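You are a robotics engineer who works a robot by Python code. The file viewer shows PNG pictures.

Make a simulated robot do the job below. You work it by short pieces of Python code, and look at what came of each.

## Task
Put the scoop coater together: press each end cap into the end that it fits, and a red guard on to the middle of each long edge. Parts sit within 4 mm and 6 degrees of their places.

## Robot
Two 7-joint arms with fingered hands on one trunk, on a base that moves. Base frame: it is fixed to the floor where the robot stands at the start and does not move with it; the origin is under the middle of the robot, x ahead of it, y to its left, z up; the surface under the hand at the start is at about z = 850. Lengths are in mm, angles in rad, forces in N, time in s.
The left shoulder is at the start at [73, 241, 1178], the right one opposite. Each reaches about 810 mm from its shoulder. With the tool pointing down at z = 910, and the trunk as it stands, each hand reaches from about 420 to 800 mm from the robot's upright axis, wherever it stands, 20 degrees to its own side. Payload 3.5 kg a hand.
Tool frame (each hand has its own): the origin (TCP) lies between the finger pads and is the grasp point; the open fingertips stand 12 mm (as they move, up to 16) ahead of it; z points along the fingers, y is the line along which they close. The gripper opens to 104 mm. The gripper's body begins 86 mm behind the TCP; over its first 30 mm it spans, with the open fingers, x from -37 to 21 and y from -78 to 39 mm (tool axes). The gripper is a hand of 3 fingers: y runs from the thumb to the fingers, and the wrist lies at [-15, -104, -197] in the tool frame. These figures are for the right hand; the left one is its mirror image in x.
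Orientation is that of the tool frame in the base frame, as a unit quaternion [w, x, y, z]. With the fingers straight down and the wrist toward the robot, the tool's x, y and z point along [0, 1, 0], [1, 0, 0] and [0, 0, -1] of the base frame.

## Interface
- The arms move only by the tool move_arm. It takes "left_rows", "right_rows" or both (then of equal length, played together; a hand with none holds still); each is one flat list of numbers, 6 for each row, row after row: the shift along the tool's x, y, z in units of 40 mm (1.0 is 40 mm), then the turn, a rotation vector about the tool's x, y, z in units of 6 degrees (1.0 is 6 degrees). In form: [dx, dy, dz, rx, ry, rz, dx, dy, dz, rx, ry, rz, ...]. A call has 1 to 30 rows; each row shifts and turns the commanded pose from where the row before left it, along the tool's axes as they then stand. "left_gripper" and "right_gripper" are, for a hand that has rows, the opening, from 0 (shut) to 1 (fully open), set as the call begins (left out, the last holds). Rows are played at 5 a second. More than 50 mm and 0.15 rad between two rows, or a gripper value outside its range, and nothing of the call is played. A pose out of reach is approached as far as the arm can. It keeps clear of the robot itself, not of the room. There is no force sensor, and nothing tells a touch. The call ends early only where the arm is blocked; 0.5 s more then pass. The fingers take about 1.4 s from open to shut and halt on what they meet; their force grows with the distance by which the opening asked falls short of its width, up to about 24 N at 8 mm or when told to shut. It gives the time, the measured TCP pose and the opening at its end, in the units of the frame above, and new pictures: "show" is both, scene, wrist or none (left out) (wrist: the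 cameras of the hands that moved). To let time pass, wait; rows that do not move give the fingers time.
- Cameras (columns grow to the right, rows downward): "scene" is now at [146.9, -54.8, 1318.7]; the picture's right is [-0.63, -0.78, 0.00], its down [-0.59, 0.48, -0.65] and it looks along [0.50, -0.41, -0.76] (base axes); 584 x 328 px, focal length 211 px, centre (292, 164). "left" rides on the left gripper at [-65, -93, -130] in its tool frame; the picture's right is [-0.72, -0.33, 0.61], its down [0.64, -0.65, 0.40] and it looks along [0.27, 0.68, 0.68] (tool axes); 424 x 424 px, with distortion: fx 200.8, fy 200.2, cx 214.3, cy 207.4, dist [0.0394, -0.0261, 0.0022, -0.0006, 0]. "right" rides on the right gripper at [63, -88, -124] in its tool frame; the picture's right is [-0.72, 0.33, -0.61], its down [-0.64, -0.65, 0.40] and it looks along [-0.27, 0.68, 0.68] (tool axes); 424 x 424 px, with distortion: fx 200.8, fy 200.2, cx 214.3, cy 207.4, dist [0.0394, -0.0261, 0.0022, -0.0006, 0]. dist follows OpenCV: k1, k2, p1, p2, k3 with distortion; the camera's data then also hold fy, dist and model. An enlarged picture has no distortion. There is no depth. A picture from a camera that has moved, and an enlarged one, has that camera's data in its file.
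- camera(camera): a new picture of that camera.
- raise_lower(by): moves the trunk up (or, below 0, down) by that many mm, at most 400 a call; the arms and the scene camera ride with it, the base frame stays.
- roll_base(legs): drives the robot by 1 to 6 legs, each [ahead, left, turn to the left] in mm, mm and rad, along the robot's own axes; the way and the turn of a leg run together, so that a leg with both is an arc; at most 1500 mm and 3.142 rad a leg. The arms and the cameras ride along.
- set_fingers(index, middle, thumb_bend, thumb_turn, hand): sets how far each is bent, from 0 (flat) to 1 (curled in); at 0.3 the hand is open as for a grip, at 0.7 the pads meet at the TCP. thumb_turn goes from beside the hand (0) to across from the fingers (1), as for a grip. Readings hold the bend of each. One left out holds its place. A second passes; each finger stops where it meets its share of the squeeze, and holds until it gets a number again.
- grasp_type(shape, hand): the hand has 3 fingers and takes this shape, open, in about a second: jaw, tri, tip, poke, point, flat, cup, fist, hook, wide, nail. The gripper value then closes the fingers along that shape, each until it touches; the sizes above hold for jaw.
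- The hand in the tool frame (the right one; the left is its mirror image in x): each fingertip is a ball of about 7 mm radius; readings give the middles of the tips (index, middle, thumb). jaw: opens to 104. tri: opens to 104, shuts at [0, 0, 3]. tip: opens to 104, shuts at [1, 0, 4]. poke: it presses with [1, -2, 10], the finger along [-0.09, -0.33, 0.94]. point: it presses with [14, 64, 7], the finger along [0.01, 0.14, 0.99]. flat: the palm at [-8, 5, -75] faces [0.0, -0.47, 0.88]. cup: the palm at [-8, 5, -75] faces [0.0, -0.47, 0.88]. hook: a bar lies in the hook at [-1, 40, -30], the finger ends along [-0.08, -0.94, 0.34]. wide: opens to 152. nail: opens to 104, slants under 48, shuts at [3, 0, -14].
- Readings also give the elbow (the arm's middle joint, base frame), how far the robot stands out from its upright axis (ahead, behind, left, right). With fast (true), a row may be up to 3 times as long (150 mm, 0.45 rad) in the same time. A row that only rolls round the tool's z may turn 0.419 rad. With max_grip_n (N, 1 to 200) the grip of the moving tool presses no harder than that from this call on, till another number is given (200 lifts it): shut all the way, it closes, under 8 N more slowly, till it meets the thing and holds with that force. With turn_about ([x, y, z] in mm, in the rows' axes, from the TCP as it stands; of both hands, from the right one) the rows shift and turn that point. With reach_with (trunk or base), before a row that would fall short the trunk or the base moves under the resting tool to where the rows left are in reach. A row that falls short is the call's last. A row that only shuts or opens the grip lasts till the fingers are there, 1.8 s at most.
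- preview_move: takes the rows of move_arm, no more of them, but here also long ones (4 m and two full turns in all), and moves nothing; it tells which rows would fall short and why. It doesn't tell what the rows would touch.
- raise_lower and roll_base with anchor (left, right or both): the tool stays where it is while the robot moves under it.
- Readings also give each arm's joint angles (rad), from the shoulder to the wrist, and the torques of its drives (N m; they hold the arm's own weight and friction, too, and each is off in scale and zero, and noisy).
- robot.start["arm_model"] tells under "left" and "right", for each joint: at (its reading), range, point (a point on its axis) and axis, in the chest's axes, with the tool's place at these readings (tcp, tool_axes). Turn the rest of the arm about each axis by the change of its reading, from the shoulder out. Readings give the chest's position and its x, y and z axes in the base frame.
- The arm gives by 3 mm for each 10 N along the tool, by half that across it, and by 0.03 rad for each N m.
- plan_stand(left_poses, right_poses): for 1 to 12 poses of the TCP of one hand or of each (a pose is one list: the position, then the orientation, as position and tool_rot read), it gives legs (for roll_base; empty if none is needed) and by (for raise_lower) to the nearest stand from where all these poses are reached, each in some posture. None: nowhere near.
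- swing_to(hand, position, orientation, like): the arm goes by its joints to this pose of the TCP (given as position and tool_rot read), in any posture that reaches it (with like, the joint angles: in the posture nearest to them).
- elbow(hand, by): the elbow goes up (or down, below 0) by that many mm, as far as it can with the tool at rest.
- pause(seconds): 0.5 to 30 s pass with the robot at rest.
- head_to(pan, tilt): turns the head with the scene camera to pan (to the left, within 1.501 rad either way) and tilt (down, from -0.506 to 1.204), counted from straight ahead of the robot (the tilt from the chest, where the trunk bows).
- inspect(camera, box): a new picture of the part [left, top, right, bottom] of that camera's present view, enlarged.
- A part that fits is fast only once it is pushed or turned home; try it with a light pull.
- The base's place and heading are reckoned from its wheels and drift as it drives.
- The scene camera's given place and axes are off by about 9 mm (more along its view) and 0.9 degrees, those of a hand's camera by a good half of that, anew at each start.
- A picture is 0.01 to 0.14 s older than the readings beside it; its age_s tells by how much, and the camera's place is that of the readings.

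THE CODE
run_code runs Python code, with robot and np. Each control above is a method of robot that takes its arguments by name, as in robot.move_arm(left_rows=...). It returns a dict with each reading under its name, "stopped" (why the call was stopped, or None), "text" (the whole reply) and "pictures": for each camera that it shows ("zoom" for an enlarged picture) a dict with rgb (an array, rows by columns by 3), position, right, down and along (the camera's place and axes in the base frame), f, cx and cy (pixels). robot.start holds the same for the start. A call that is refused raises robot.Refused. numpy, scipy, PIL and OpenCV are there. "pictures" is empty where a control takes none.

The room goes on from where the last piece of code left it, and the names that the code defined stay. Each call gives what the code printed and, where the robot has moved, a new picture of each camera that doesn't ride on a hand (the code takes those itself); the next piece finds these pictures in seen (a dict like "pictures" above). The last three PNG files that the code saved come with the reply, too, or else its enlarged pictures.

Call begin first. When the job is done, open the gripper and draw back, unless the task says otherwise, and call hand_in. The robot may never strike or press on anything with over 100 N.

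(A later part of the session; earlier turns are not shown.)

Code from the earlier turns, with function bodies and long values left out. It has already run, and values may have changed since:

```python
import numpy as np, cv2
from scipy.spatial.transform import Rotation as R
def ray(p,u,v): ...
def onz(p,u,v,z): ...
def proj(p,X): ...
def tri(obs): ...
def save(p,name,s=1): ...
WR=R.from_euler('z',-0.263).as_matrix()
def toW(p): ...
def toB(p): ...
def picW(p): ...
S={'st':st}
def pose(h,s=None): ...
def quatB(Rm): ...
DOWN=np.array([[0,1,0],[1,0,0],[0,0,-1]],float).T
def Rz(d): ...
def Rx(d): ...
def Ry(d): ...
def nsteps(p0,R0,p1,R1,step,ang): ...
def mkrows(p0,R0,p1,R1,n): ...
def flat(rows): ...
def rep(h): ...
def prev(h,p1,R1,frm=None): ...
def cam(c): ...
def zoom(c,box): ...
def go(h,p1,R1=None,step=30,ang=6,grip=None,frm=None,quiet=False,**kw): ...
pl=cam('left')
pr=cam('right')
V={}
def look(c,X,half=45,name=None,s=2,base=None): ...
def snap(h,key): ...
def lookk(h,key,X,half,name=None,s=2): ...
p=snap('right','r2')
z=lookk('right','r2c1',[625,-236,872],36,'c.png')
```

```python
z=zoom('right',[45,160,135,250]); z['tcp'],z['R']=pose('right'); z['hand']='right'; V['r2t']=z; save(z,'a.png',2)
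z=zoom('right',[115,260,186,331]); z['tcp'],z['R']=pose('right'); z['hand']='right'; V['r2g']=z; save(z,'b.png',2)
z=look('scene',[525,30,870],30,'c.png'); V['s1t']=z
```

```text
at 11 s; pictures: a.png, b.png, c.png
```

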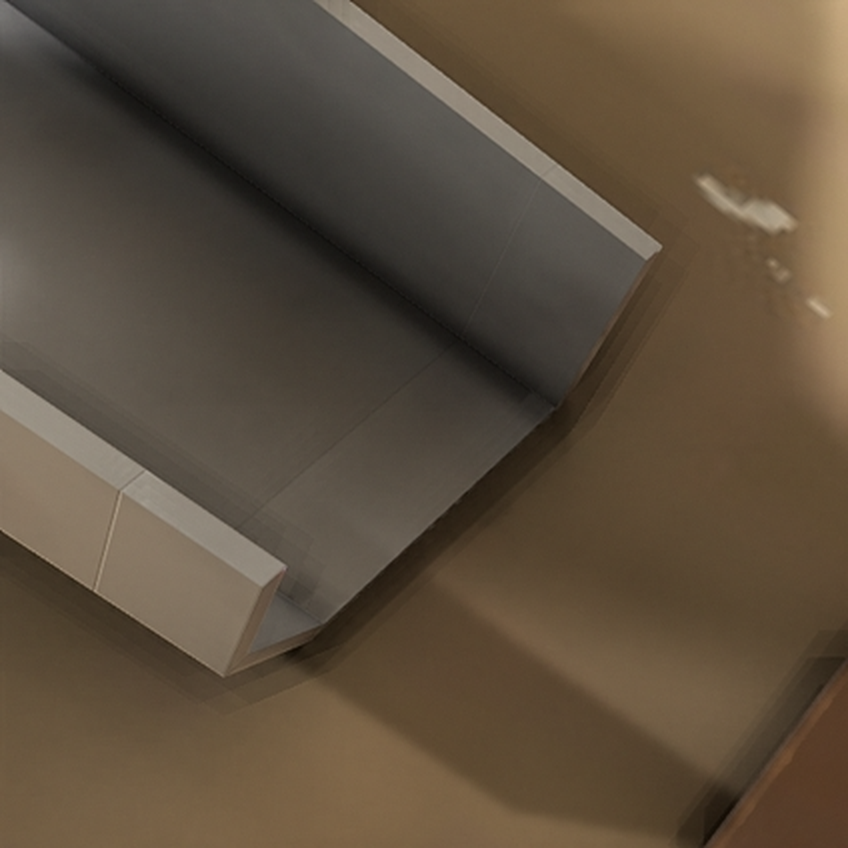

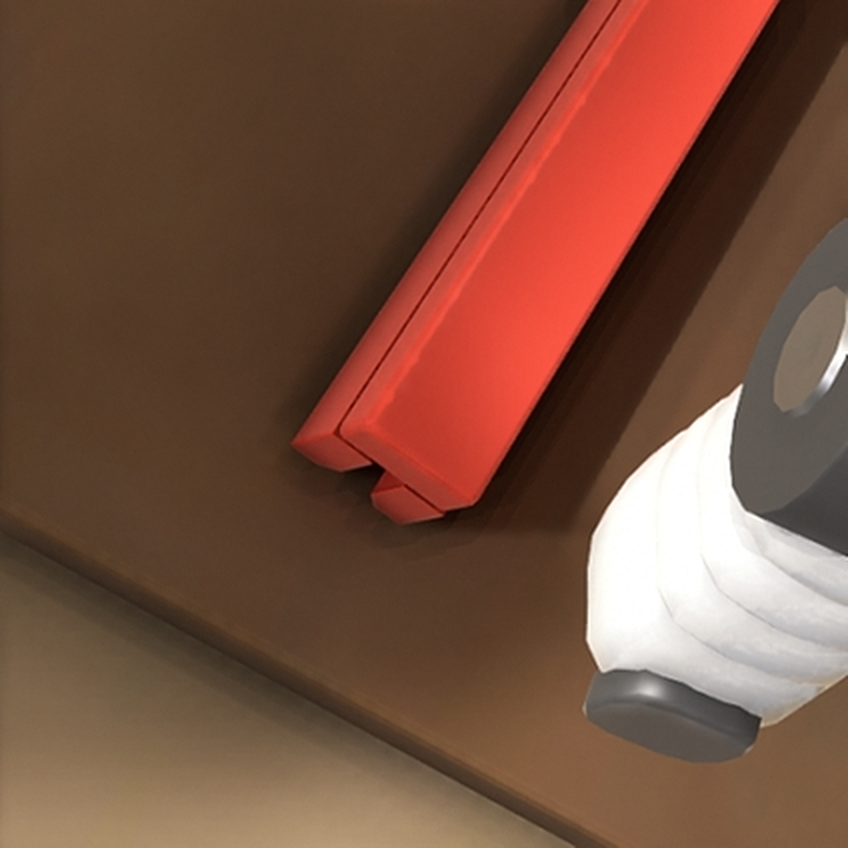

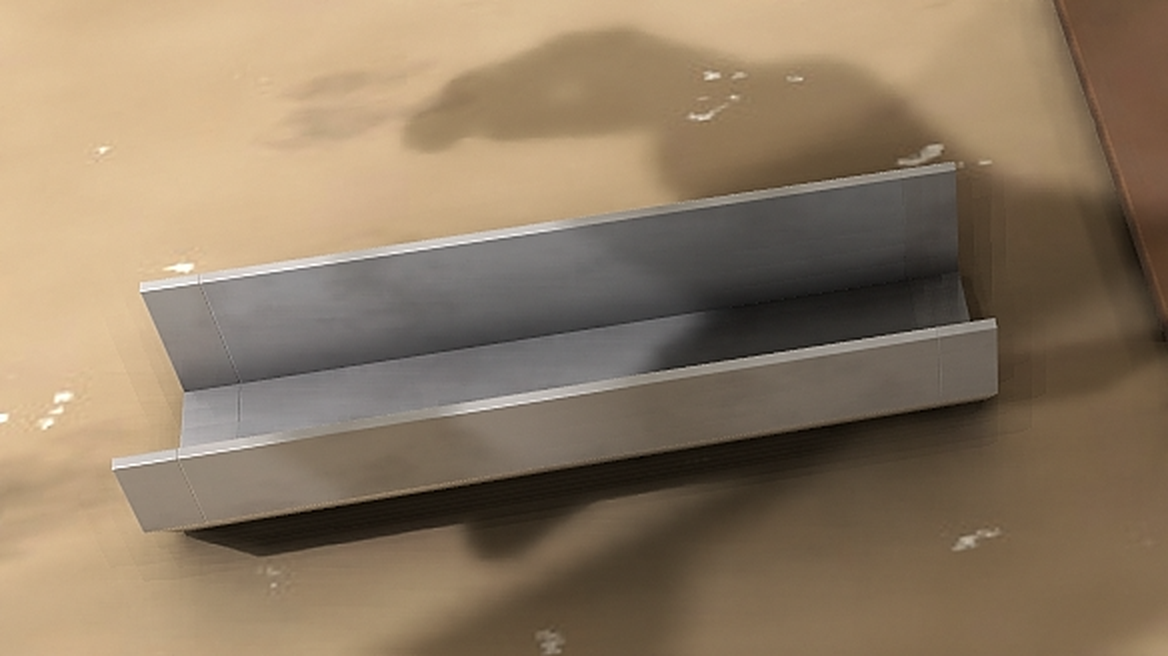

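```python
from scipy.optimize import least_squares
AM=robot.start['arm_model']
def chest(s=None):
    s=s or S['st']; return toW(s['chest position']), WR.T@np.array(s['chest axes']).T
def fk(h,q,ch=None):
    m=AM[h]; Rr=np.eye(3); t=np.zeros(3); pts=[]
    for i in range(7):
        a=np.array(m['axis'][i]); a/=np.linalg.norm(a); p=np.array(m['point'][i])
        pts.append(Rr@p+t)
        Ri=R.from_rotvec(a*(q[i]-m['at'][i])).as_matrix()
        t=t+Rr@(p-Ri@p); Rr=Rr@Ri
    cp,cR=ch or chest()
    return cp+cR@(Rr@np.array(m['tcp'])+t), cR@Rr@np.array(m['tool_axes']).T, [cp+cR@x for x in pts]
for h in('left','right'):
    p,Rm,pts=fk(h,S['st'][h+'_joint angles']); print(p,pose(h)[0],np.degrees(R.from_matrix(Rm@pose(h)[1].T).as_rotvec()),pts[3],toW(S['st'][h+'_elbow']),pts[5],pts[6])
def ik(h,p,Rm,q0,ch=None,w=0.3):
    rg=np.array(AM[h]['range']); mid=rg.mean(1); hw=(rg[:,1]-rg[:,0])/2
    def f(q):
        a,b,_=fk(h,q,ch)
        return np.r_[a-p,200*R.from_matrix(b@Rm.T).as_rotvec(),w*((q-mid)/hw)**3*3]
    o=least_squares(f,np.clip(q0,rg[:,0]+1e-3,rg[:,1]-1e-3),bounds=(rg[:,0],rg[:,1]),max_nfev=80)
    q=o.x; return q,np.linalg.norm(o.fun[:6]),np.minimum(q-rg[:,0],rg[:,1]-q).min(),fk(h,q,ch)[2][3]
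cp,cR=chest(); print(cp,cR)
for dz in(0,120):
  ch=(cp+[0,0,dz],cR)
  for h in('right','left'):
    for nm,p,t in[('cap1 pick',[625,-243,866],45),('cap1 put',[520,-85,885],-45),('cap2 pick',[513,-235,866],-45),('cap2 put',[520,145,885],45)]:
        q,e,m,el=ik(h,np.array(p,float),Rx(t)@DOWN,np.array(S['st'][h+'_joint angles']),ch)
        print(dz,h,nm,q,'err %.1f margin %.2f'%(e,m),el.round())
```

```text
[ 478.34  227.29 1079.85] [ 478.    228.22 1079.6 ] [ 0.08 -0.02 -0.14] [ 248.29  484.65 1215.52] [ 248.12  483.53 1214.  ] [ 373.86  242.22 1277.09] [ 406.93  242.21 1233.12]
[ 499.04 -170.35  960.62] [ 499.22 -169.44  960.1 ] [-0.02  0.16 -0.03] [ 295.9  -407.45 1296.47] [ 297.19 -404.13 1296.1 ] [ 394.89 -185.33 1157.96] [ 427.91 -185.33 1114.04]
[  52.69    0.1  1181.5 ] [[ 0.99  0.    0.15]
 [-0.    1.   -0.  ]
 [-0.15  0.    0.99]]
0 right cap1 pick [-1.15  2.57  0.28  1.33  1.29  0.49  1.7 ] err 14.0 margin 0.00 [ 328. -398. 1221.]
0 right cap1 put [-1.15  2.57  1.02  2.12  0.79 -1.3   1.39] err 134.3 margin 0.00 [ 333. -384. 1235.]
0 right cap2 pick [-1.15  2.57  0.81  2.06  0.72 -1.41  1.43] err 54.7 margin 0.00 [ 332. -387. 1230.]
0 right cap2 put [-1.15  2.57  0.93  2.05  0.23 -0.42  2.72] err 161.7 margin 0.00 [ 333. -385. 1233.]
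0 left cap1 pick [ 1.37 -0.4  -1.57  0.84  0.32 -1.3   0.99] err 156.6 margin 0.00 [ 323.   96. 1087.]
0 left cap1 put [ 0.96  0.34 -1.18  1.74  0.4  -0.88  1.6 ] err 0.0 margin 0.74 [293. 315. 984.]
0 left cap2 pick [ 1.05 -0.12 -1.34  1.26  0.24 -0.82  1.79] err 0.0 margin 0.28 [308. 176. 999.]
0 left cap2 put [ 1.76  0.13 -2.1   1.66  0.87 -1.75  1.38] err 0.0 margin 0.26 [ 375.  255. 1175.]
120 right cap1 pick [-1.15  2.57  0.24  1.52  1.84  0.37  1.1 ] err 99.6 margin 0.00 [ 327. -399. 1340.]
120 right cap1 put [-1.15  2.57  0.76  2.07  0.63 -1.01  1.56] err 181.4 margin 0.00 [ 332. -388. 1349.]
120 right cap2 pick [-1.15  2.57  0.54  2.    0.55 -1.04  1.63] err 114.9 margin 0.00 [ 330. -392. 1344.]
120 right cap2 put [-1.15  2.57  0.76  2.05  0.01 -0.38  2.9 ] err 230.6 margin 0.00 [ 332. -388. 1349.]
120 left cap1 pick [ 1.14 -0.4  -1.57  0.71  0.11 -1.12  1.06] err 174.9 margin 0.00 [ 295.   96. 1153.]
120 left cap1 put [ 0.71  0.22 -1.08  1.41  0.28 -0.58  1.4 ] err 0.0 margin 0.62 [ 242.  282. 1051.]
120 left cap2 pick [ 0.87 -0.26 -1.32  0.79  0.02 -0.44  1.81] err 0.0 margin 0.14 [ 266.  136. 1090.]
120 left cap2 put [ 1.04  0.17 -1.53  1.36  0.05 -1.79  0.97] err 0.0 margin 0.21 [ 308.  264. 1110.]
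at 11 s; pictures: none, as the robot has not moved
```

```python
rng=np.random.default_rng(0)
def ikm(h,p,Rm,ch=None,n=14):
    rg=np.array(AM[h]['range']); out=[]
    for k in range(n):
        q0=rg[:,0]+(rg[:,1]-rg[:,0])*(0.15+0.7*rng.random(7))
        q,e,m,el=ik(h,np.array(p,float),Rm,q0,ch)
        if e<1 and all(np.abs(q-o[0]).max()>0.4 for o in out): out.append((q,e,m,el))
    return sorted(out,key=lambda o:-o[2])
import time; t0=time.time()
for h in('right',):
    for nm,p,t in[('down',[520,-200,950],0),('cap1 pick',[625,-243,866],45),('cap1 put',[520,-85,885],-45),('cap2 pick',[513,-235,866],-45),('cap2 put',[520,145,885],45)]:
        for q,e,m,el in ikm(h,p,Rx(t)@DOWN)[:4]:
            print(h,nm,q,'err %.1f margin %.2f'%(e,m),el.round())
print(time.time()-t0)
```

```text
right down [ 1.55  0.9  -1.48  2.07  0.86 -1.34  1.23] err 0.0 margin 0.44 [ 279. -459. 1147.]
right down [ 1.55  0.9  -1.48  2.07 -2.28  1.34 -1.91] err 0.0 margin 0.44 [ 279. -459. 1147.]
right down [ 1.11  0.79 -0.93  2.07  0.71 -1.58  0.99] err 0.0 margin 0.42 [ 270. -438. 1060.]
right down [-0.91  2.4   0.82  2.07  0.98 -0.92  1.58] err 0.0 margin 0.16 [ 289. -428. 1278.]
right cap1 pick [ 0.76  0.59 -0.37  1.22  1.36 -0.95  0.18] err 0.0 margin 0.99 [ 241. -400.  984.]
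right cap1 pick [ 0.78  0.08  0.44  1.22  0.69 -1.43 -0.12] err 0.0 margin 0.48 [ 270. -277.  952.]
right cap1 pick [ 1.66  0.82 -2.16  1.22  0.11  0.33  2.46] err 0.0 margin 0.40 [ 293. -446. 1149.]
right cap1 pick [ 1.73 -0.13  2.31  1.22  2.25  1.32  1.94] err 0.0 margin 0.25 [ 375. -224. 1163.]
right cap1 put [ 1.71 -0.04 -2.05  1.48  0.9  -1.78  1.34] err 0.0 margin 0.23 [ 372. -202. 1162.]
right cap1 put [ 0.7  -0.22 -0.77  1.48 -0.78 -1.86  0.2 ] err 0.0 margin 0.15 [ 241. -154.  942.]
right cap1 put [ 0.72 -0.2  -0.8   1.48  2.41  1.88 -2.91] err 0.0 margin 0.09 [ 248. -161.  944.]
right cap2 pick [ 0.53  0.15 -0.6   1.84 -0.62 -1.77  0.08] err 0.0 margin 0.24 [ 207. -268.  909.]
right cap2 pick [ 1.64  0.45 -2.03  1.84  0.61 -1.77  1.28] err 0.0 margin 0.24 [ 353. -350. 1142.]
right cap2 pick [ 0.36 -0.22 -0.27  1.84  2.21  1.46  2.91] err 0.0 margin 0.09 [ 162. -168.  898.]
right cap2 pick [ 0.57  0.2  -0.67  1.84  2.59  1.8  -3.  ] err 0.0 margin 0.00 [ 216. -283.  915.]
right cap2 put [ 0.96  0.14 -1.18  1.59  0.33 -0.91  1.61] err 0.0 margin 0.54 [ 299. -257.  979.]
right cap2 put [ 1.18  0.2  -1.46  1.59 -2.79  0.83 -1.23] err 0.0 margin 0.07 [ 333. -272. 1027.]
18.575068950653076
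at 11 s; pictures: none, as the robot has not moved
```

```python
go('right',[480,-280,1090],DOWN); rep('right')
q0=np.array(S['st']['right_joint angles'])
q1,e,m,el=ik('right',np.array([480,-280,1090.]),DOWN,np.array([1.55,0.9,-1.48,2.07,0.86,-1.34,1.23]))
print(q1,e,m,el)
for a in np.linspace(0,1,9):
    p,Rm,pts=fk('right',q0+(q1-q0)*a); print(p.round(),pts[3].round(),pts[5].round())
```

```text
right at [ 480.76 -279.73 1087.7 ] err [ 0.76  0.27 -2.3 ] rot err deg [ 0.12  0.34 -0.37] grip 103.7 t 12.9
right p [ 480.76 -279.73 1087.7 ] x [0.01 1.   0.  ] y [ 1.   -0.01 -0.01] z [-0.01  0.   -1.  ] grip 103.7 j [-0.421, 2.087, 0.771, 2.145, 1.456, -1.073, 1.058] el [ 178. -491. 1307.] stopped None
[ 1.93  1.18 -1.42  2.15  1.3  -1.45  0.97] 0.0024070862447465443 0.3663262480829519 [ 209.17 -507.3  1212.46]
[ 480. -280. 1087.] [ 178. -492. 1307.] [ 377. -296. 1285.]
[ 470. -351. 1101.] [ 131. -512. 1297.] [ 358. -348. 1295.]
[ 454. -395. 1100.] [  98. -527. 1271.] [ 340. -389. 1292.]
[ 444. -412. 1087.] [  83. -537. 1236.] [ 330. -414. 1280.]
[ 444. -402. 1072.] [  88. -541. 1201.] [ 332. -419. 1265.]
[ 453. -374. 1063.] [ 111. -540. 1177.] [ 344. -405. 1256.]
[ 464. -337. 1064.] [ 145. -533. 1169.] [ 359. -376. 1257.]
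[ 473. -303. 1073.] [ 180. -522. 1181.] [ 371. -337. 1269.]
[ 480. -280. 1090.] [ 209. -507. 1212.] [ 376. -295. 1287.]
at 13 s; pictures: scene
```

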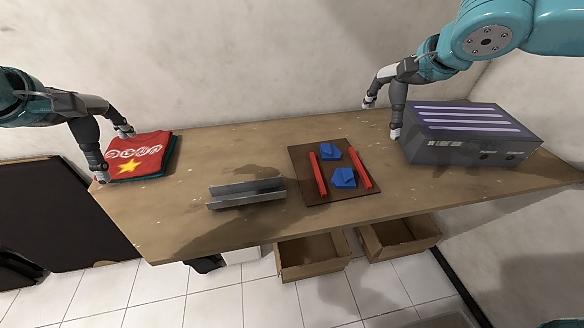

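```python
def swing(h,p,Rm,like):
    S['st']=robot.swing_to(hand=h,position=[float(x) for x in toB(p)],orientation=quatB(Rm),like=[float(x) for x in like]); rep(h)
swing('right',[480,-280,1090],DOWN,q1)
go('right',[590,-330,975],Rx(0)@DOWN); rep('right')
p=snap('right','r3'); save(p,'a.png',2)
z=lookk('right','r3c2',[513,-238,872],55,'b.png')
z=lookk('right','r3c1',[625,-236,872],42,'c.png')
```

```text
right p [ 479.3  -279.71 1089.8 ] x [0.   1.   0.01] y [ 1. -0.  0.] z [ 0.    0.01 -1.  ] grip 103.7 j [1.847, 1.178, -1.318, 2.152, 1.285, -1.482, 0.963] el [ 213. -506. 1203.] stopped None
right at [ 590.12 -330.13  976.2 ] err [ 0.12 -0.13  1.2 ] rot err deg [-0.25  0.05 -0.14] grip 103.7 t 19.2
right p [ 590.12 -330.13  976.2 ] x [ 0.  1. -0.] y [ 1. -0. -0.] z [-0. -0. -1.] grip 103.7 j [1.621, 1.054, -1.457, 1.698, 1.11, -1.101, 0.733] el [ 246. -487. 1164.] stopped None
at 19 s; pictures: scene, a.png, b.png, c.png
```

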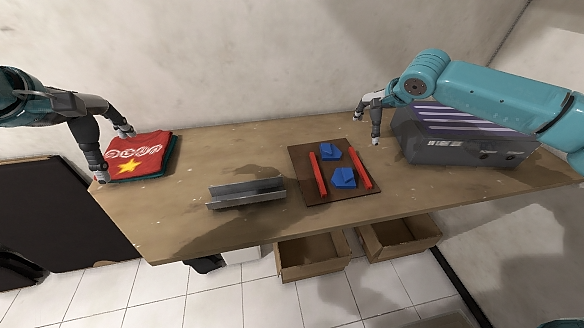

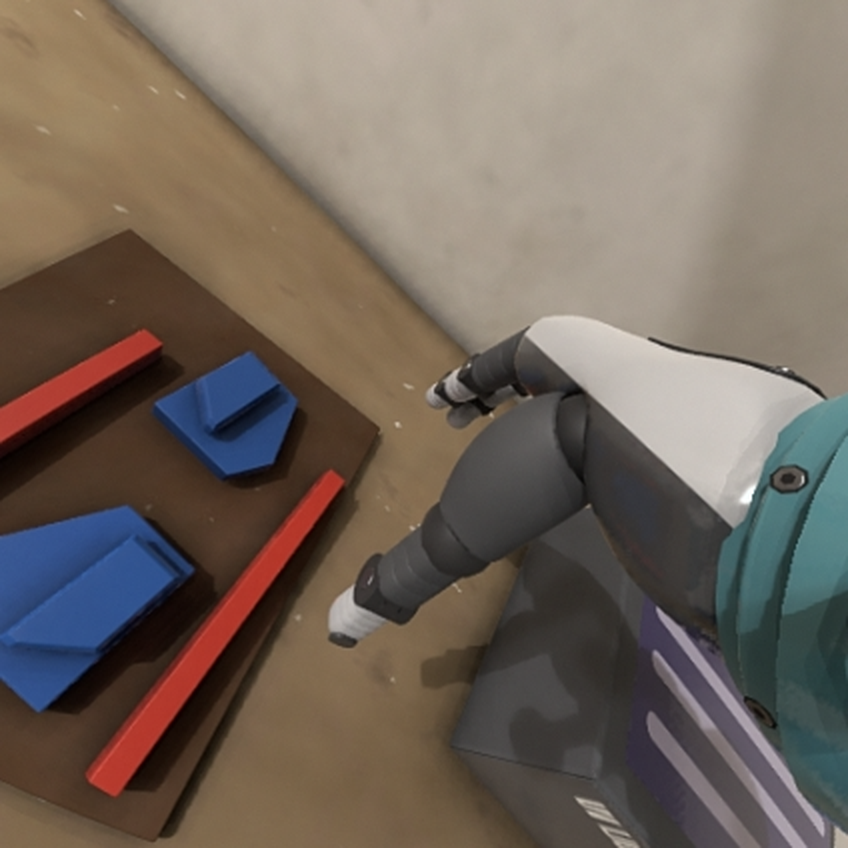

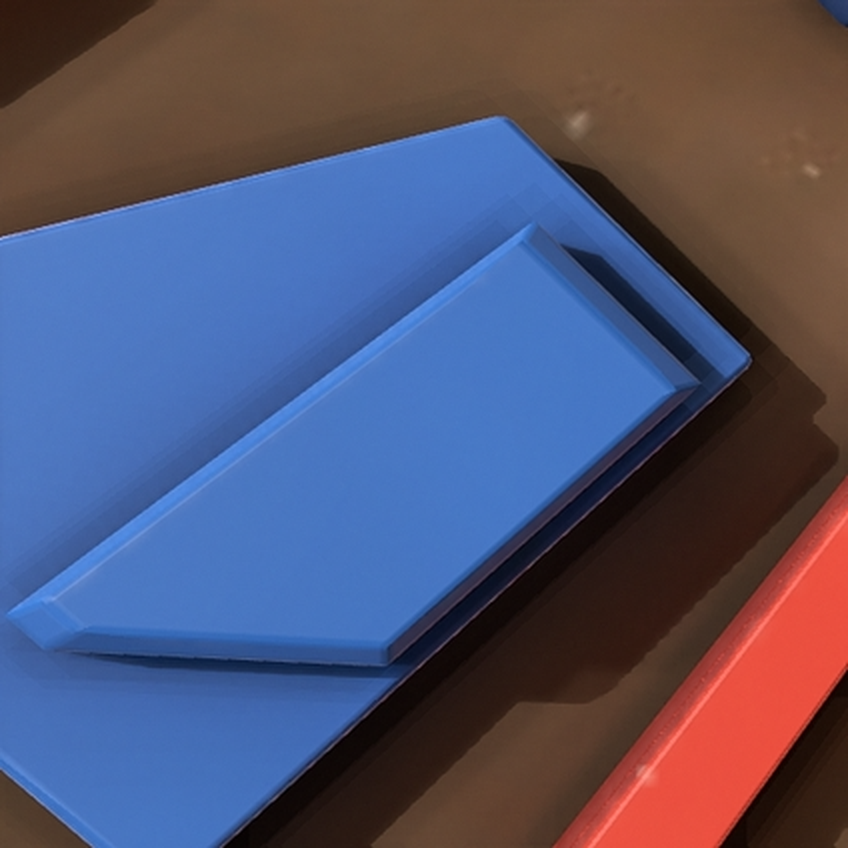

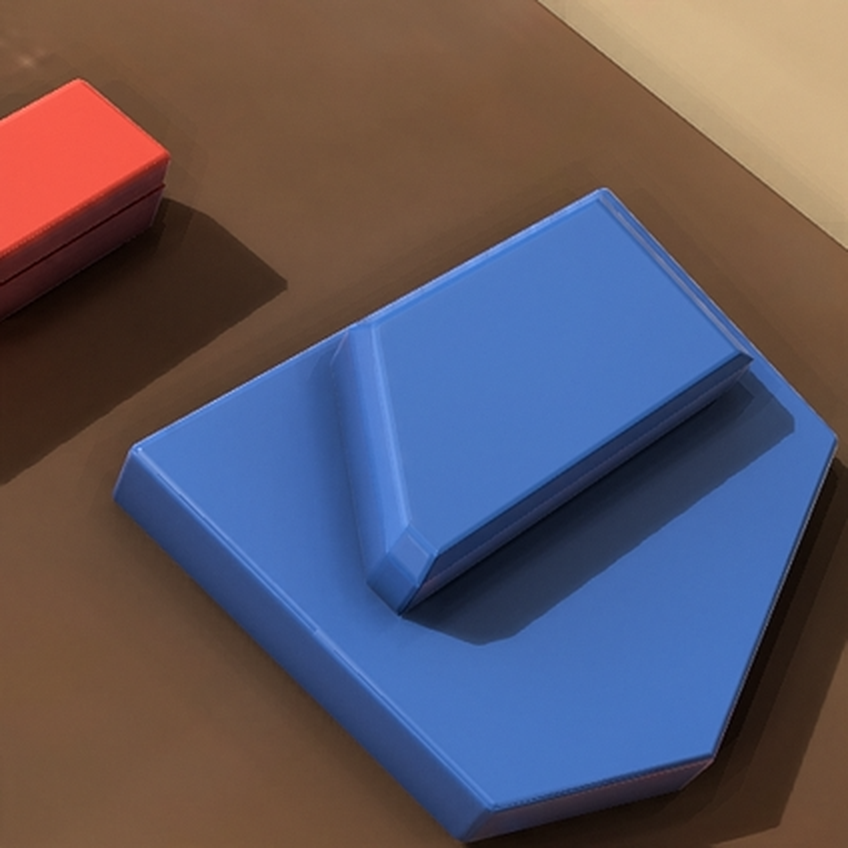

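```python
go('right',[540,-270,960],Rx(45)@DOWN); rep('right')
p=snap('right','r4'); save(p,'a.png',2)
z=lookk('right','r4c2',[513,-238,872],50,'b.png')
z=lookk('right','r4c1',[625,-236,872],38,'c.png')
```

```text
right at [ 539.72 -272.56  960.3 ] err [-0.28 -2.56  0.3 ] rot err deg [-0.18  0.11  0.09] grip 103.7 t 21.2
right p [ 539.72 -272.56  960.3 ] x [0.   0.71 0.7 ] y [ 1.  0. -0.] z [-0.    0.7  -0.71] grip 103.7 j [1.307, 1.279, -1.361, 1.751, 1.913, -0.513, 0.428] el [ 178. -522. 1137.] stopped None
at 21 s; pictures: scene, a.png, b.png, c.png
```

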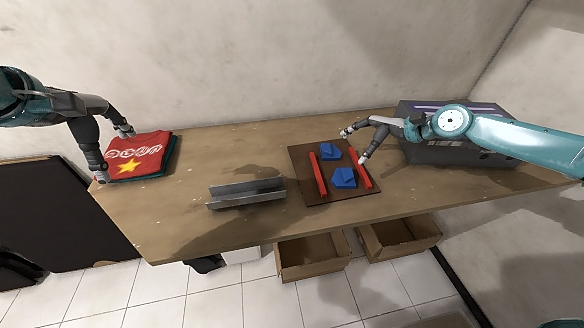

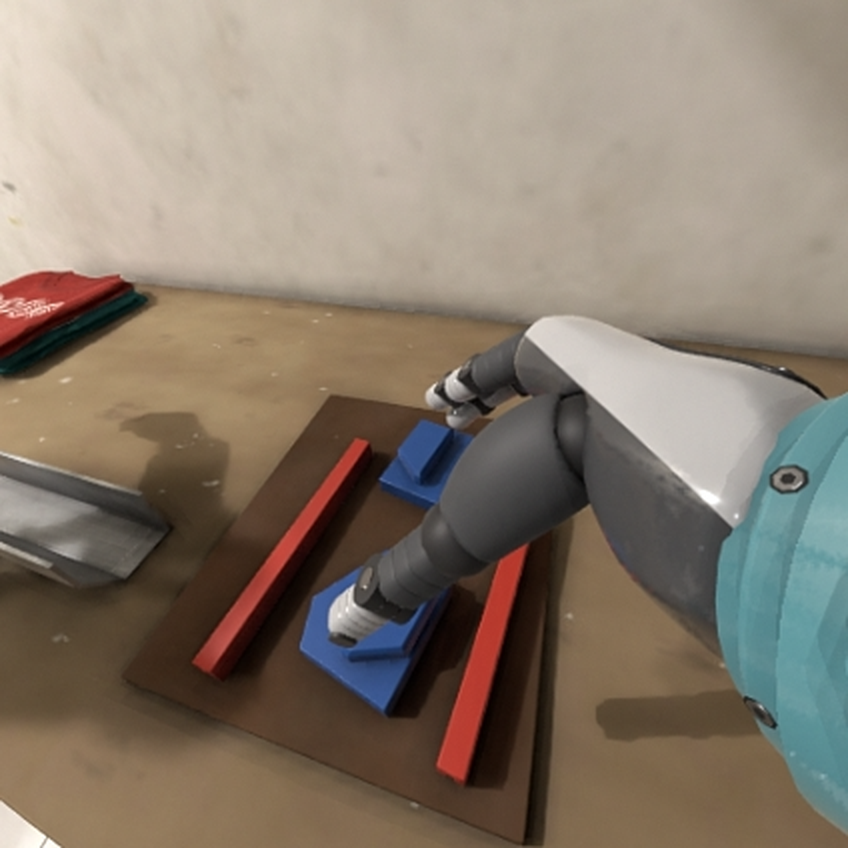

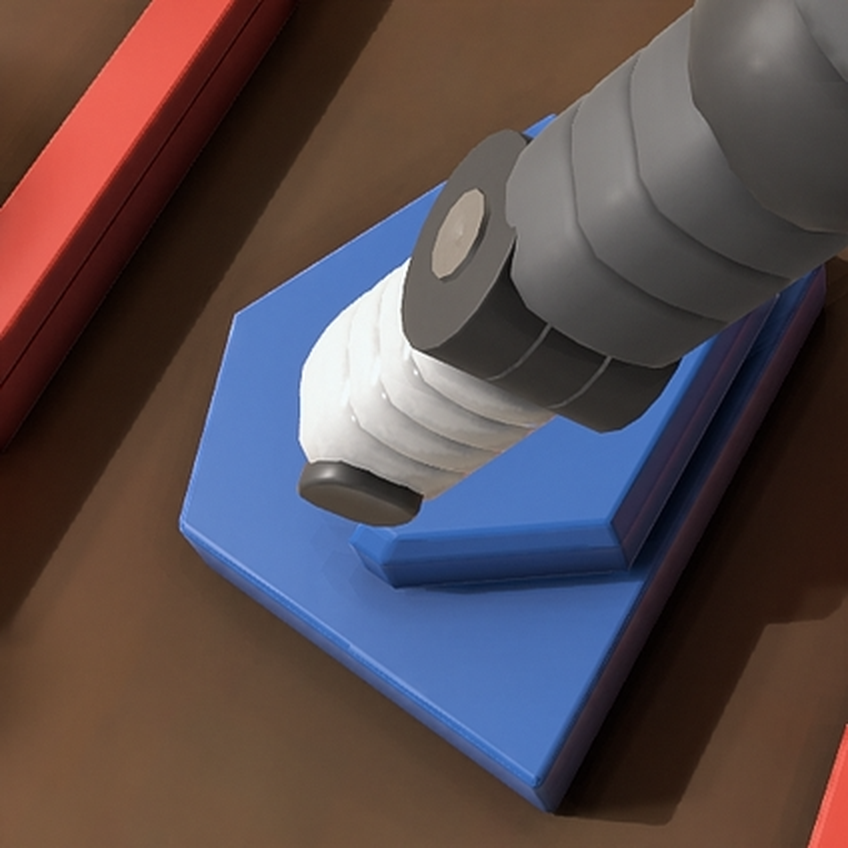

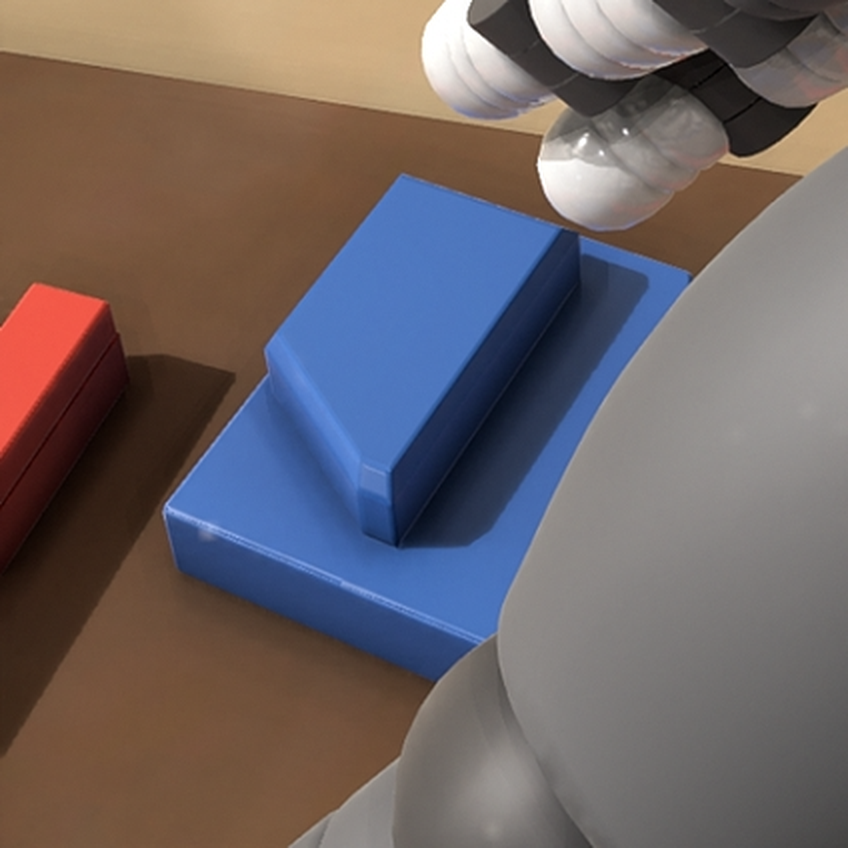

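```python
go('right',[640,-250,985],Rz(70)@DOWN); rep('right')
p=snap('right','r5'); save(p,'a.png',2)
z=lookk('right','r5c2',[513,-238,872],50,'b.png')
z=lookk('right','r5c1',[625,-236,872],45,'c.png')
```

```text
right at [ 639.78 -248.41  986.1 ] err [-0.22  1.59  1.1 ] rot err deg [ 0.11 -0.    0.16] grip 103.7 t 24.4
right p [ 639.78 -248.41  986.1 ] x [-0.94  0.34  0.  ] y [0.34 0.94 0.  ] z [ 0.  0. -1.] grip 103.7 j [1.602, 0.562, -1.23, 0.785, 1.862, -1.363, -1.061] el [ 340. -377. 1159.] stopped None
at 24 s; pictures: scene, a.png, b.png, c.png
```

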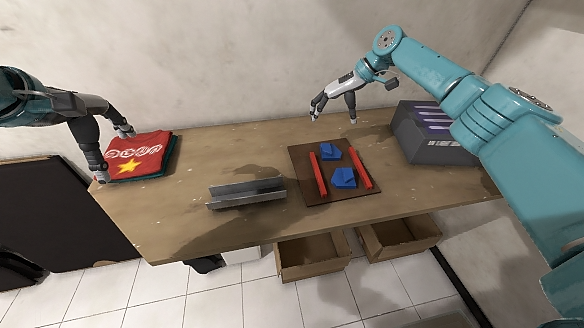

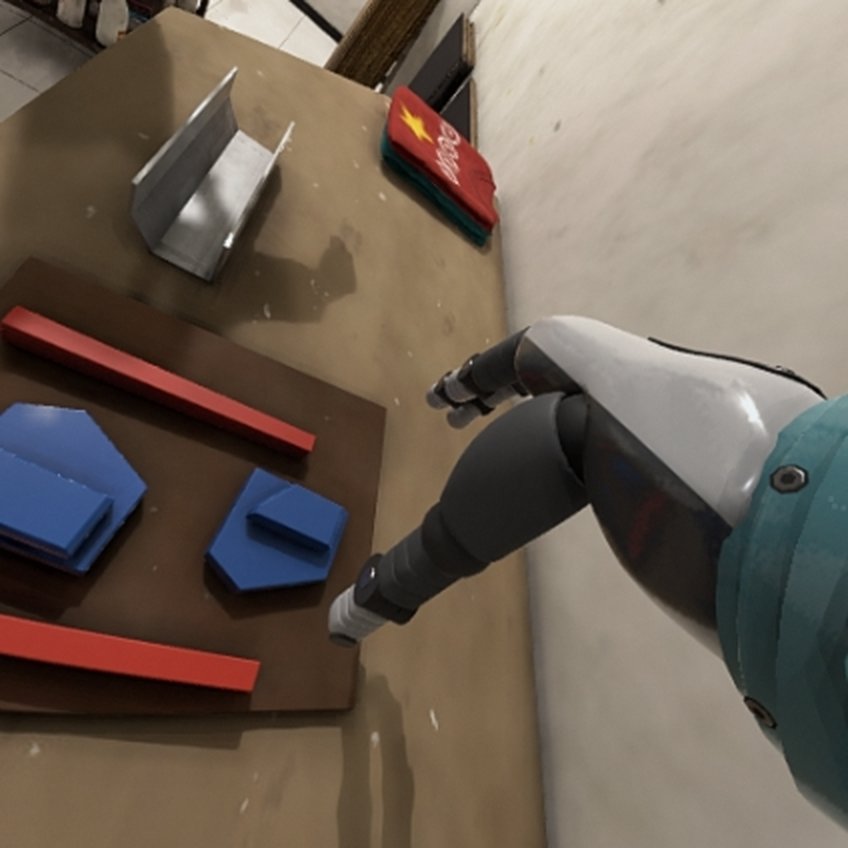

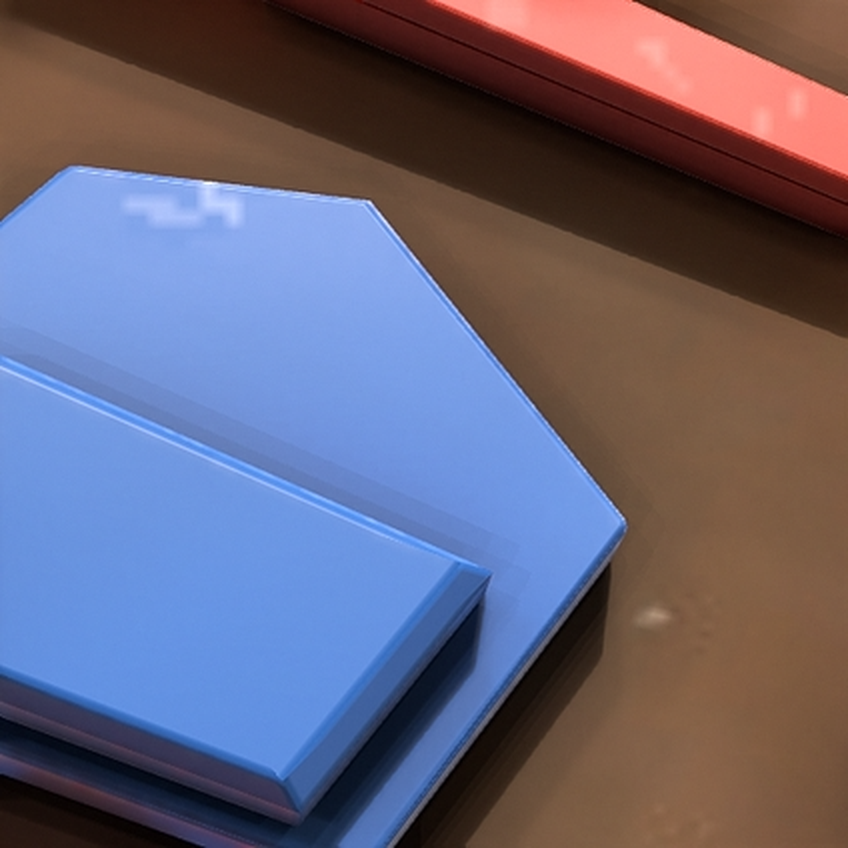

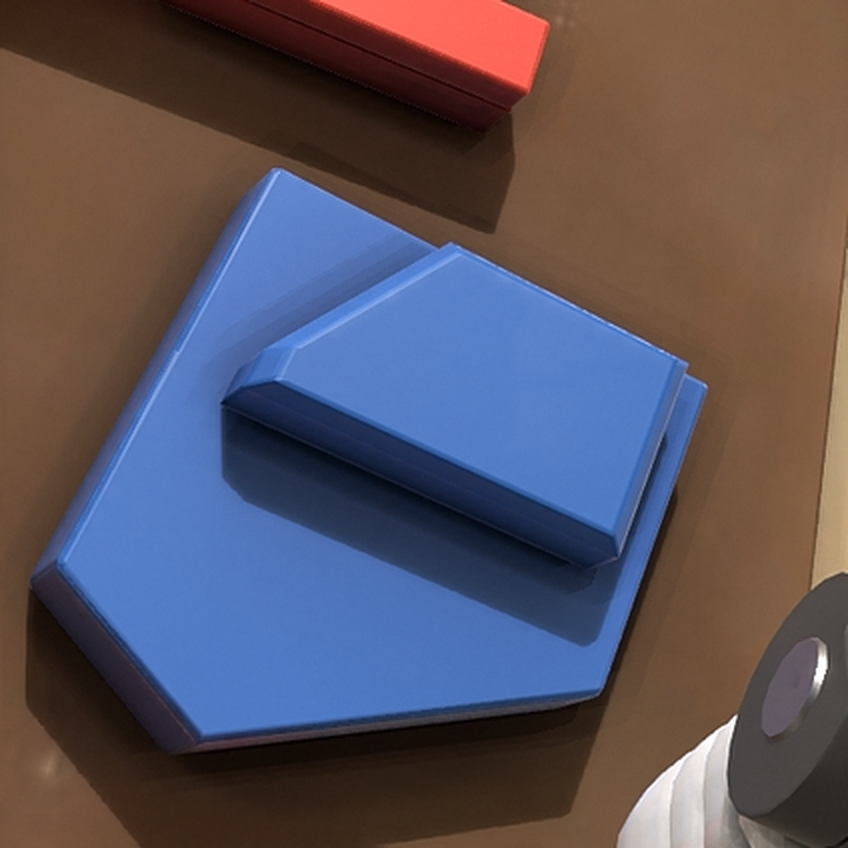

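```python
z=zoom('right',[55,28,175,148]); z['tcp'],z['R']=pose('right'); z['hand']='right'; V['r5t']=z; save(z,'a.png',2)
OBS={
'r1c1':dict(A1=(183,424),Ab1=(143,473),E1=(473,751),Eb1=(428,787),D1=(631,723),C1=(689,459),G1L=(108,107),G1R=(181,177)),
'r3c1':dict(A1=(135,445),Ab1=(113,497),E1=(492,809),Eb1=(466,842),D1=(714,756),C1=(838,438),G1L=(80,78),G1R=(171,156)),
'r4c1':dict(A1=(164,509),Ab1=(178,569),G1L=(36,283),G1R=(108,302)),
'r5c1':dict(A1=(277,168),C1=(601,694),D1=(197,741),E1=(60,564),Eb1=(31,585),G1L=(549,21),G1R=(529,92)),
'r2c1':dict(A1=(199,444),Ab1=(141,474),G1L=(106,131),G1R=(170,191)),
'r1c2':dict(A2=(485,793),Ab2=(451,803),B2=(810,438),C2=(620,226),D2=(266,292),E2=(175,477)),
'r3c2':dict(B2=(751,360),C2=(504,116)),
'r4c2':dict(A2=(539,785),Ab2=(552,812),E2=(180,527),D2=(235,315)),
'r5c2':dict(C2=(627,523),D2=(370,200),E2=(73,166)),
'r2c2':dict(A2=(470,785),Ab2=(408,782),B2=(673,390))}
CAL={'right':np.zeros(6),'left':np.zeros(6),'scene':np.zeros(6)}
def cor(p,c=None):
    c=CAL[p['hand']] if c is None else c
    q=dict(p); A=np.array([p['right'],p['down'],p['along']]).T
    u,_,vt=np.linalg.svd(A); A=u@vt
    q['position']=p['position']+A@c[:3]; A=A@R.from_rotvec(np.radians(c[3:])).as_matrix()
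    q['right'],q['down'],q['along']=A.T; return q
def bundle(OBS,hands=('right',)):
    names=sorted({n for o in OBS.values() for n in o if sum(n in oo for oo in OBS.values())>1})
    X0=[tri([(V[k],o[n][0]/2,o[n][1]/2) for k,o in OBS.items() if n in o])[0] for n in names]
    nh=len(hands)
    def f(x):
        cs={h:x[6*i:6*i+6] for i,h in enumerate(hands)}; X=x[6*nh:].reshape(-1,3); r=[]
        for k,o in OBS.items():
            p=cor(V[k],cs.get(V[k]['hand']))
            for n,(u,v) in o.items():
                if n in names:
                    oo,d=ray(p,u/2,v/2); r+=list(np.cross(X[names.index(n)]-oo,d)/0.4)
        for h in hands: r+=list(cs[h]/np.array([4,4,4,.5,.5,.5])/(2 if h=='scene' else 1))
        return np.array(r)
    o=least_squares(f,np.r_[np.zeros(6*nh),np.ravel(X0)])
    r0=f(np.r_[np.zeros(6*nh),np.ravel(X0)])
    print('rms before/after',0.4*np.sqrt((r0**2).mean()*3),0.4*np.sqrt((o.fun**2).mean()*3))
    cov=np.linalg.inv(o.jac.T@o.jac)
    for i,h in enumerate(hands): CAL[h]=o.x[6*i:6*i+6]; print(h,CAL[h],'+-',np.sqrt(np.diag(cov))[6*i:6*i+6])
    return dict(zip(names,o.x[6*nh:].reshape(-1,3)))
PT=bundle(OBS)
for n,X in PT.items(): print(n,X)
p=V['r2c1']; tips=p['tcp']+(p['R']@np.array(S['st']['right_fingertips']).T).T
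print(2*proj(p,tips),2*proj(cor(p),tips))
p=V['r4c2']; tips=p['tcp']+(p['R']@np.array(S['st']['right_fingertips']).T).T
print(2*proj(p,tips),2*proj(cor(p),tips))
```

```text
rms before/after 3.6860065227812195 0.8588854179113827
right [  2.28   1.16 -18.89  -0.28   0.66   0.08] +- [0.97 0.91 0.36 0.17 0.19 0.11]
A1 [ 598.43 -214.74  871.86]
A2 [ 472.31 -273.6   871.53]
Ab1 [ 598.39 -214.79  858.84]
Ab2 [ 472.4  -273.35  858.37]
B2 [ 537.85 -287.31  874.68]
C1 [ 657.46 -271.38  872.98]
C2 [ 548.62 -243.48  873.29]
D1 [ 608.76 -284.73  873.57]
D2 [ 508.94 -212.42  871.9 ]
E1 [ 588.4  -268.81  872.3 ]
E2 [ 483.61 -219.68  872.13]
Eb1 [ 588.36 -269.13  860.15]
G1L [ 629.02 -180.91  874.56]
G1R [ 628.16 -193.29  874.89]
[[ 311.46  127.69]
 [ 447.55  254.08]
 [-240.6  1629.38]] [[ 248.3   111.33]
 [ 374.06  227.14]
 [-248.16 1411.3 ]]
[[ 817.43 -521.99]
 [ 916.37 -429.98]
 [ 415.61  572.76]] [[ 771.54 -534.18]
 [ 862.97 -449.88]
 [ 410.37  412.74]]
at 24 s; pictures: a.png
```

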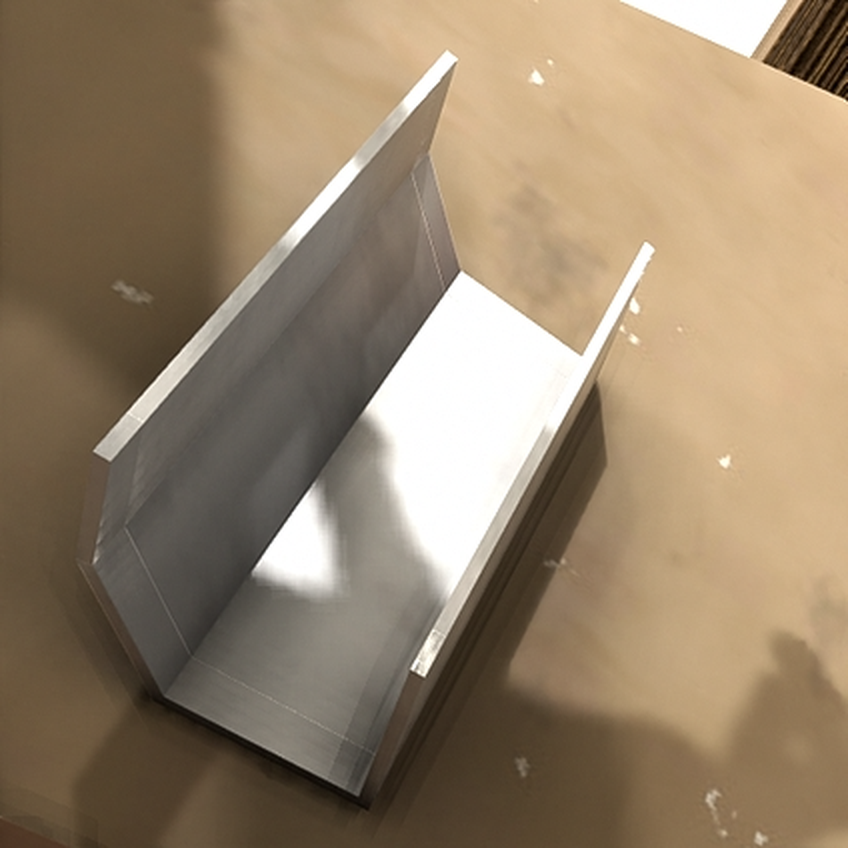

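```python
FT=np.array([[6.1,58.1,2.7],[-11.5,59.4,3.9],[-0.9,-59.6,2.3]])
TIPOBS=[('r2c1',FT[0],228,120),('r2c1',FT[1],355,235),('r4c2',FT[2],372,412),('r4c1',FT[0],484,56),('r4c1',FT[1],602,167)]
def bundle(OBS,hands=('right',),tipw=0.6,verbose=False):
    names=sorted({n for o in OBS.values() for n in o if sum(n in oo for oo in OBS.values())>1})
    X0=[tri([(cor(V[k]),o[n][0]/2,o[n][1]/2) for k,o in OBS.items() if n in o])[0] for n in names]
    nh=len(hands)
    def f(x,lab=None):
        cs={h:x[6*i:6*i+6] for i,h in enumerate(hands)}; X=x[6*nh:].reshape(-1,3); r=[]
        for k,o in OBS.items():
            p=cor(V[k],cs.get(V[k]['hand']))
            for n,(u,v) in o.items():
                if n in names:
                    oo,d=ray(p,u/2,v/2); e=np.cross(X[names.index(n)]-oo,d); r+=list(e/0.4)
                    if lab is not None: lab.append((k,n,round(float(np.linalg.norm(e)),2)))
        for k,t,u,v in TIPOBS:
            p=cor(V[k],cs.get(V[k]['hand'])); oo,d=ray(p,u/2,v/2); e=np.cross(p['tcp']+p['R']@t-oo,d); r+=list(e/tipw)
            if lab is not None: lab.append((k,'tip',round(float(np.linalg.norm(e)),2)))
        for h in hands: r+=list(cs[h]/np.array([5,5,20,.7,.7,.7])/(2 if h=='scene' else 1))
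        return np.array(r)
    o=least_squares(f,np.r_[np.ravel([CAL[h] for h in hands]),np.ravel(X0)])
    lab=[]; f(o.x,lab); print('rms',np.sqrt(np.mean([l[2]**2 for l in lab])))
    if verbose: print(lab)
    cov=np.linalg.inv(o.jac.T@o.jac)
    for i,h in enumerate(hands): CAL[h]=o.x[6*i:6*i+6]; print(h,CAL[h],'+-',np.sqrt(np.diag(cov))[6*i:6*i+6])
    return dict(zip(names,o.x[6*nh:].reshape(-1,3)))
PT=bundle(OBS,verbose=True)
for n,X in PT.items(): print(n,X)
```

```text
rms 0.8700787533534174
[('r1c1', 'A1', 1.36), ('r1c1', 'Ab1', 1.52), ('r1c1', 'E1', 0.87), ('r1c1', 'Eb1', 1.15), ('r1c1', 'D1', 0.85), ('r1c1', 'C1', 0.76), ('r1c1', 'G1L', 1.36), ('r1c1', 'G1R', 1.21), ('r3c1', 'A1', 0.71), ('r3c1', 'Ab1', 1.15), ('r3c1', 'E1', 1.15), ('r3c1', 'Eb1', 1.21), ('r3c1', 'D1', 0.92), ('r3c1', 'C1', 1.0), ('r3c1', 'G1L', 0.82), ('r3c1', 'G1R', 1.01), ('r4c1', 'A1', 0.18), ('r4c1', 'Ab1', 0.07), ('r4c1', 'G1L', 0.46), ('r4c1', 'G1R', 0.22), ('r5c1', 'A1', 0.25), ('r5c1', 'C1', 0.28), ('r5c1', 'D1', 0.15), ('r5c1', 'E1', 0.33), ('r5c1', 'Eb1', 0.14), ('r5c1', 'G1L', 0.43), ('r5c1', 'G1R', 0.27), ('r2c1', 'A1', 0.77), ('r2c1', 'Ab1', 0.59), ('r2c1', 'G1L', 0.9), ('r2c1', 'G1R', 0.81), ('r1c2', 'A2', 0.7), ('r1c2', 'Ab2', 0.73), ('r1c2', 'B2', 1.87), ('r1c2', 'C2', 0.85), ('r1c2', 'D2', 0.79), ('r1c2', 'E2', 0.75), ('r3c2', 'B2', 0.78), ('r3c2', 'C2', 1.08), ('r4c2', 'A2', 0.08), ('r4c2', 'Ab2', 0.19), ('r4c2', 'E2', 0.81), ('r4c2', 'D2', 0.7), ('r5c2', 'C2', 0.31), ('r5c2', 'D2', 0.31), ('r5c2', 'E2', 0.33), ('r2c2', 'A2', 0.63), ('r2c2', 'Ab2', 0.54), ('r2c2', 'B2', 1.94), ('r2c1', 'tip', 0.93), ('r2c1', 'tip', 0.91), ('r4c2', 'tip', 1.16), ('r4c1', 'tip', 0.69), ('r4c1', 'tip', 0.98)]
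right [  5.88   0.84 -18.87  -0.3    0.03   0.05] +- [0.68 0.65 0.33 0.13 0.15 0.09]
A1 [ 598.71 -214.74  871.92]
A2 [ 472.95 -274.84  871.05]
Ab1 [ 598.64 -214.73  858.8 ]
Ab2 [ 472.96 -274.49  857.82]
B2 [ 538.33 -287.9   874.59]
C1 [ 658.33 -271.34  872.43]
C2 [ 548.64 -243.83  874.11]
D1 [ 609.4  -284.96  873.36]
D2 [ 508.92 -213.05  872.62]
E1 [ 588.77 -269.06  872.47]
E2 [ 483.54 -220.49  872.99]
Eb1 [ 588.68 -269.35  860.17]
G1L [ 629.17 -180.69  874.74]
G1R [ 628.4  -193.1   874.98]
at 24 s; pictures: none, as the robot has not moved
```

```python
go('right',[560,-270,985],Rz(-10)@Rx(20)@DOWN); rep('right')
S['st']=robot.grasp_type(shape='tip',hand='right'); s_=S['st']; print(s_['right_fingertips'],s_['right_bend'],s_['right_grip_width'])
for g in (0.8,0.65):
    S['st']=robot.move_arm(right_rows=[0]*6,right_gripper=g); s_=S['st']; print(g,s_['right_fingertips'],s_['right_bend'],s_['right_grip_width'])
go('left',[500,190,965],DOWN); rep('left')
p=snap('left','l1'); save(p,'a.png',2)
p=cam('right'); save(p,'b.png',2)
z=look('scene',pose('right')[0]+[0,0,40],40,'c.png')
```

```text
right at [ 560.34 -270.32  984.4 ] err [ 0.34 -0.32 -0.6 ] rot err deg [ 0.11 -0.29 -0.02] grip 103.7 t 27.7
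right p [ 560.34 -270.32  984.4 ] x [0.16 0.92 0.34] y [ 0.98 -0.17  0.  ] z [ 0.06  0.34 -0.94] grip 103.7 j [1.58, 1.154, -1.443, 1.918, 1.114, -0.967, 1.176] el [ 221. -505. 1158.] stopped None
[[0.4, 58.3, 3.3], [-9.1, -3.4, -44.7], [-0.9, -59.6, 2.3]] [0.31, 0.92, 0.3, 0.97] 102.9
0.8 [[0.3, 48.5, 4.0], [-9.1, -3.9, -46.7], [-0.1, -48.5, 3.5]] [0.38, 0.93, 0.39, 0.99] 81.1
0.65 [[-0.1, 40.6, 3.5], [-9.1, -3.9, -46.7], [0.7, -40.5, 2.0]] [0.44, 0.93, 0.44, 1.0] 66.6
left at [501.83 190.51 963.1 ] err [ 1.83  0.51 -1.9 ] rot err deg [0.   0.   0.12] grip 103.3 t 32.6
left p [501.83 190.51 963.1 ] x [-0.  1.  0.] y [1. 0. 0.] z [ 0.  0. -1.] grip 103.3 j [1.653, 0.904, -1.557, 2.149, 0.894, -1.37, 1.314] el [ 281.  461. 1164.] stopped None
at 33 s; pictures: scene, a.png, b.png, c.png
```

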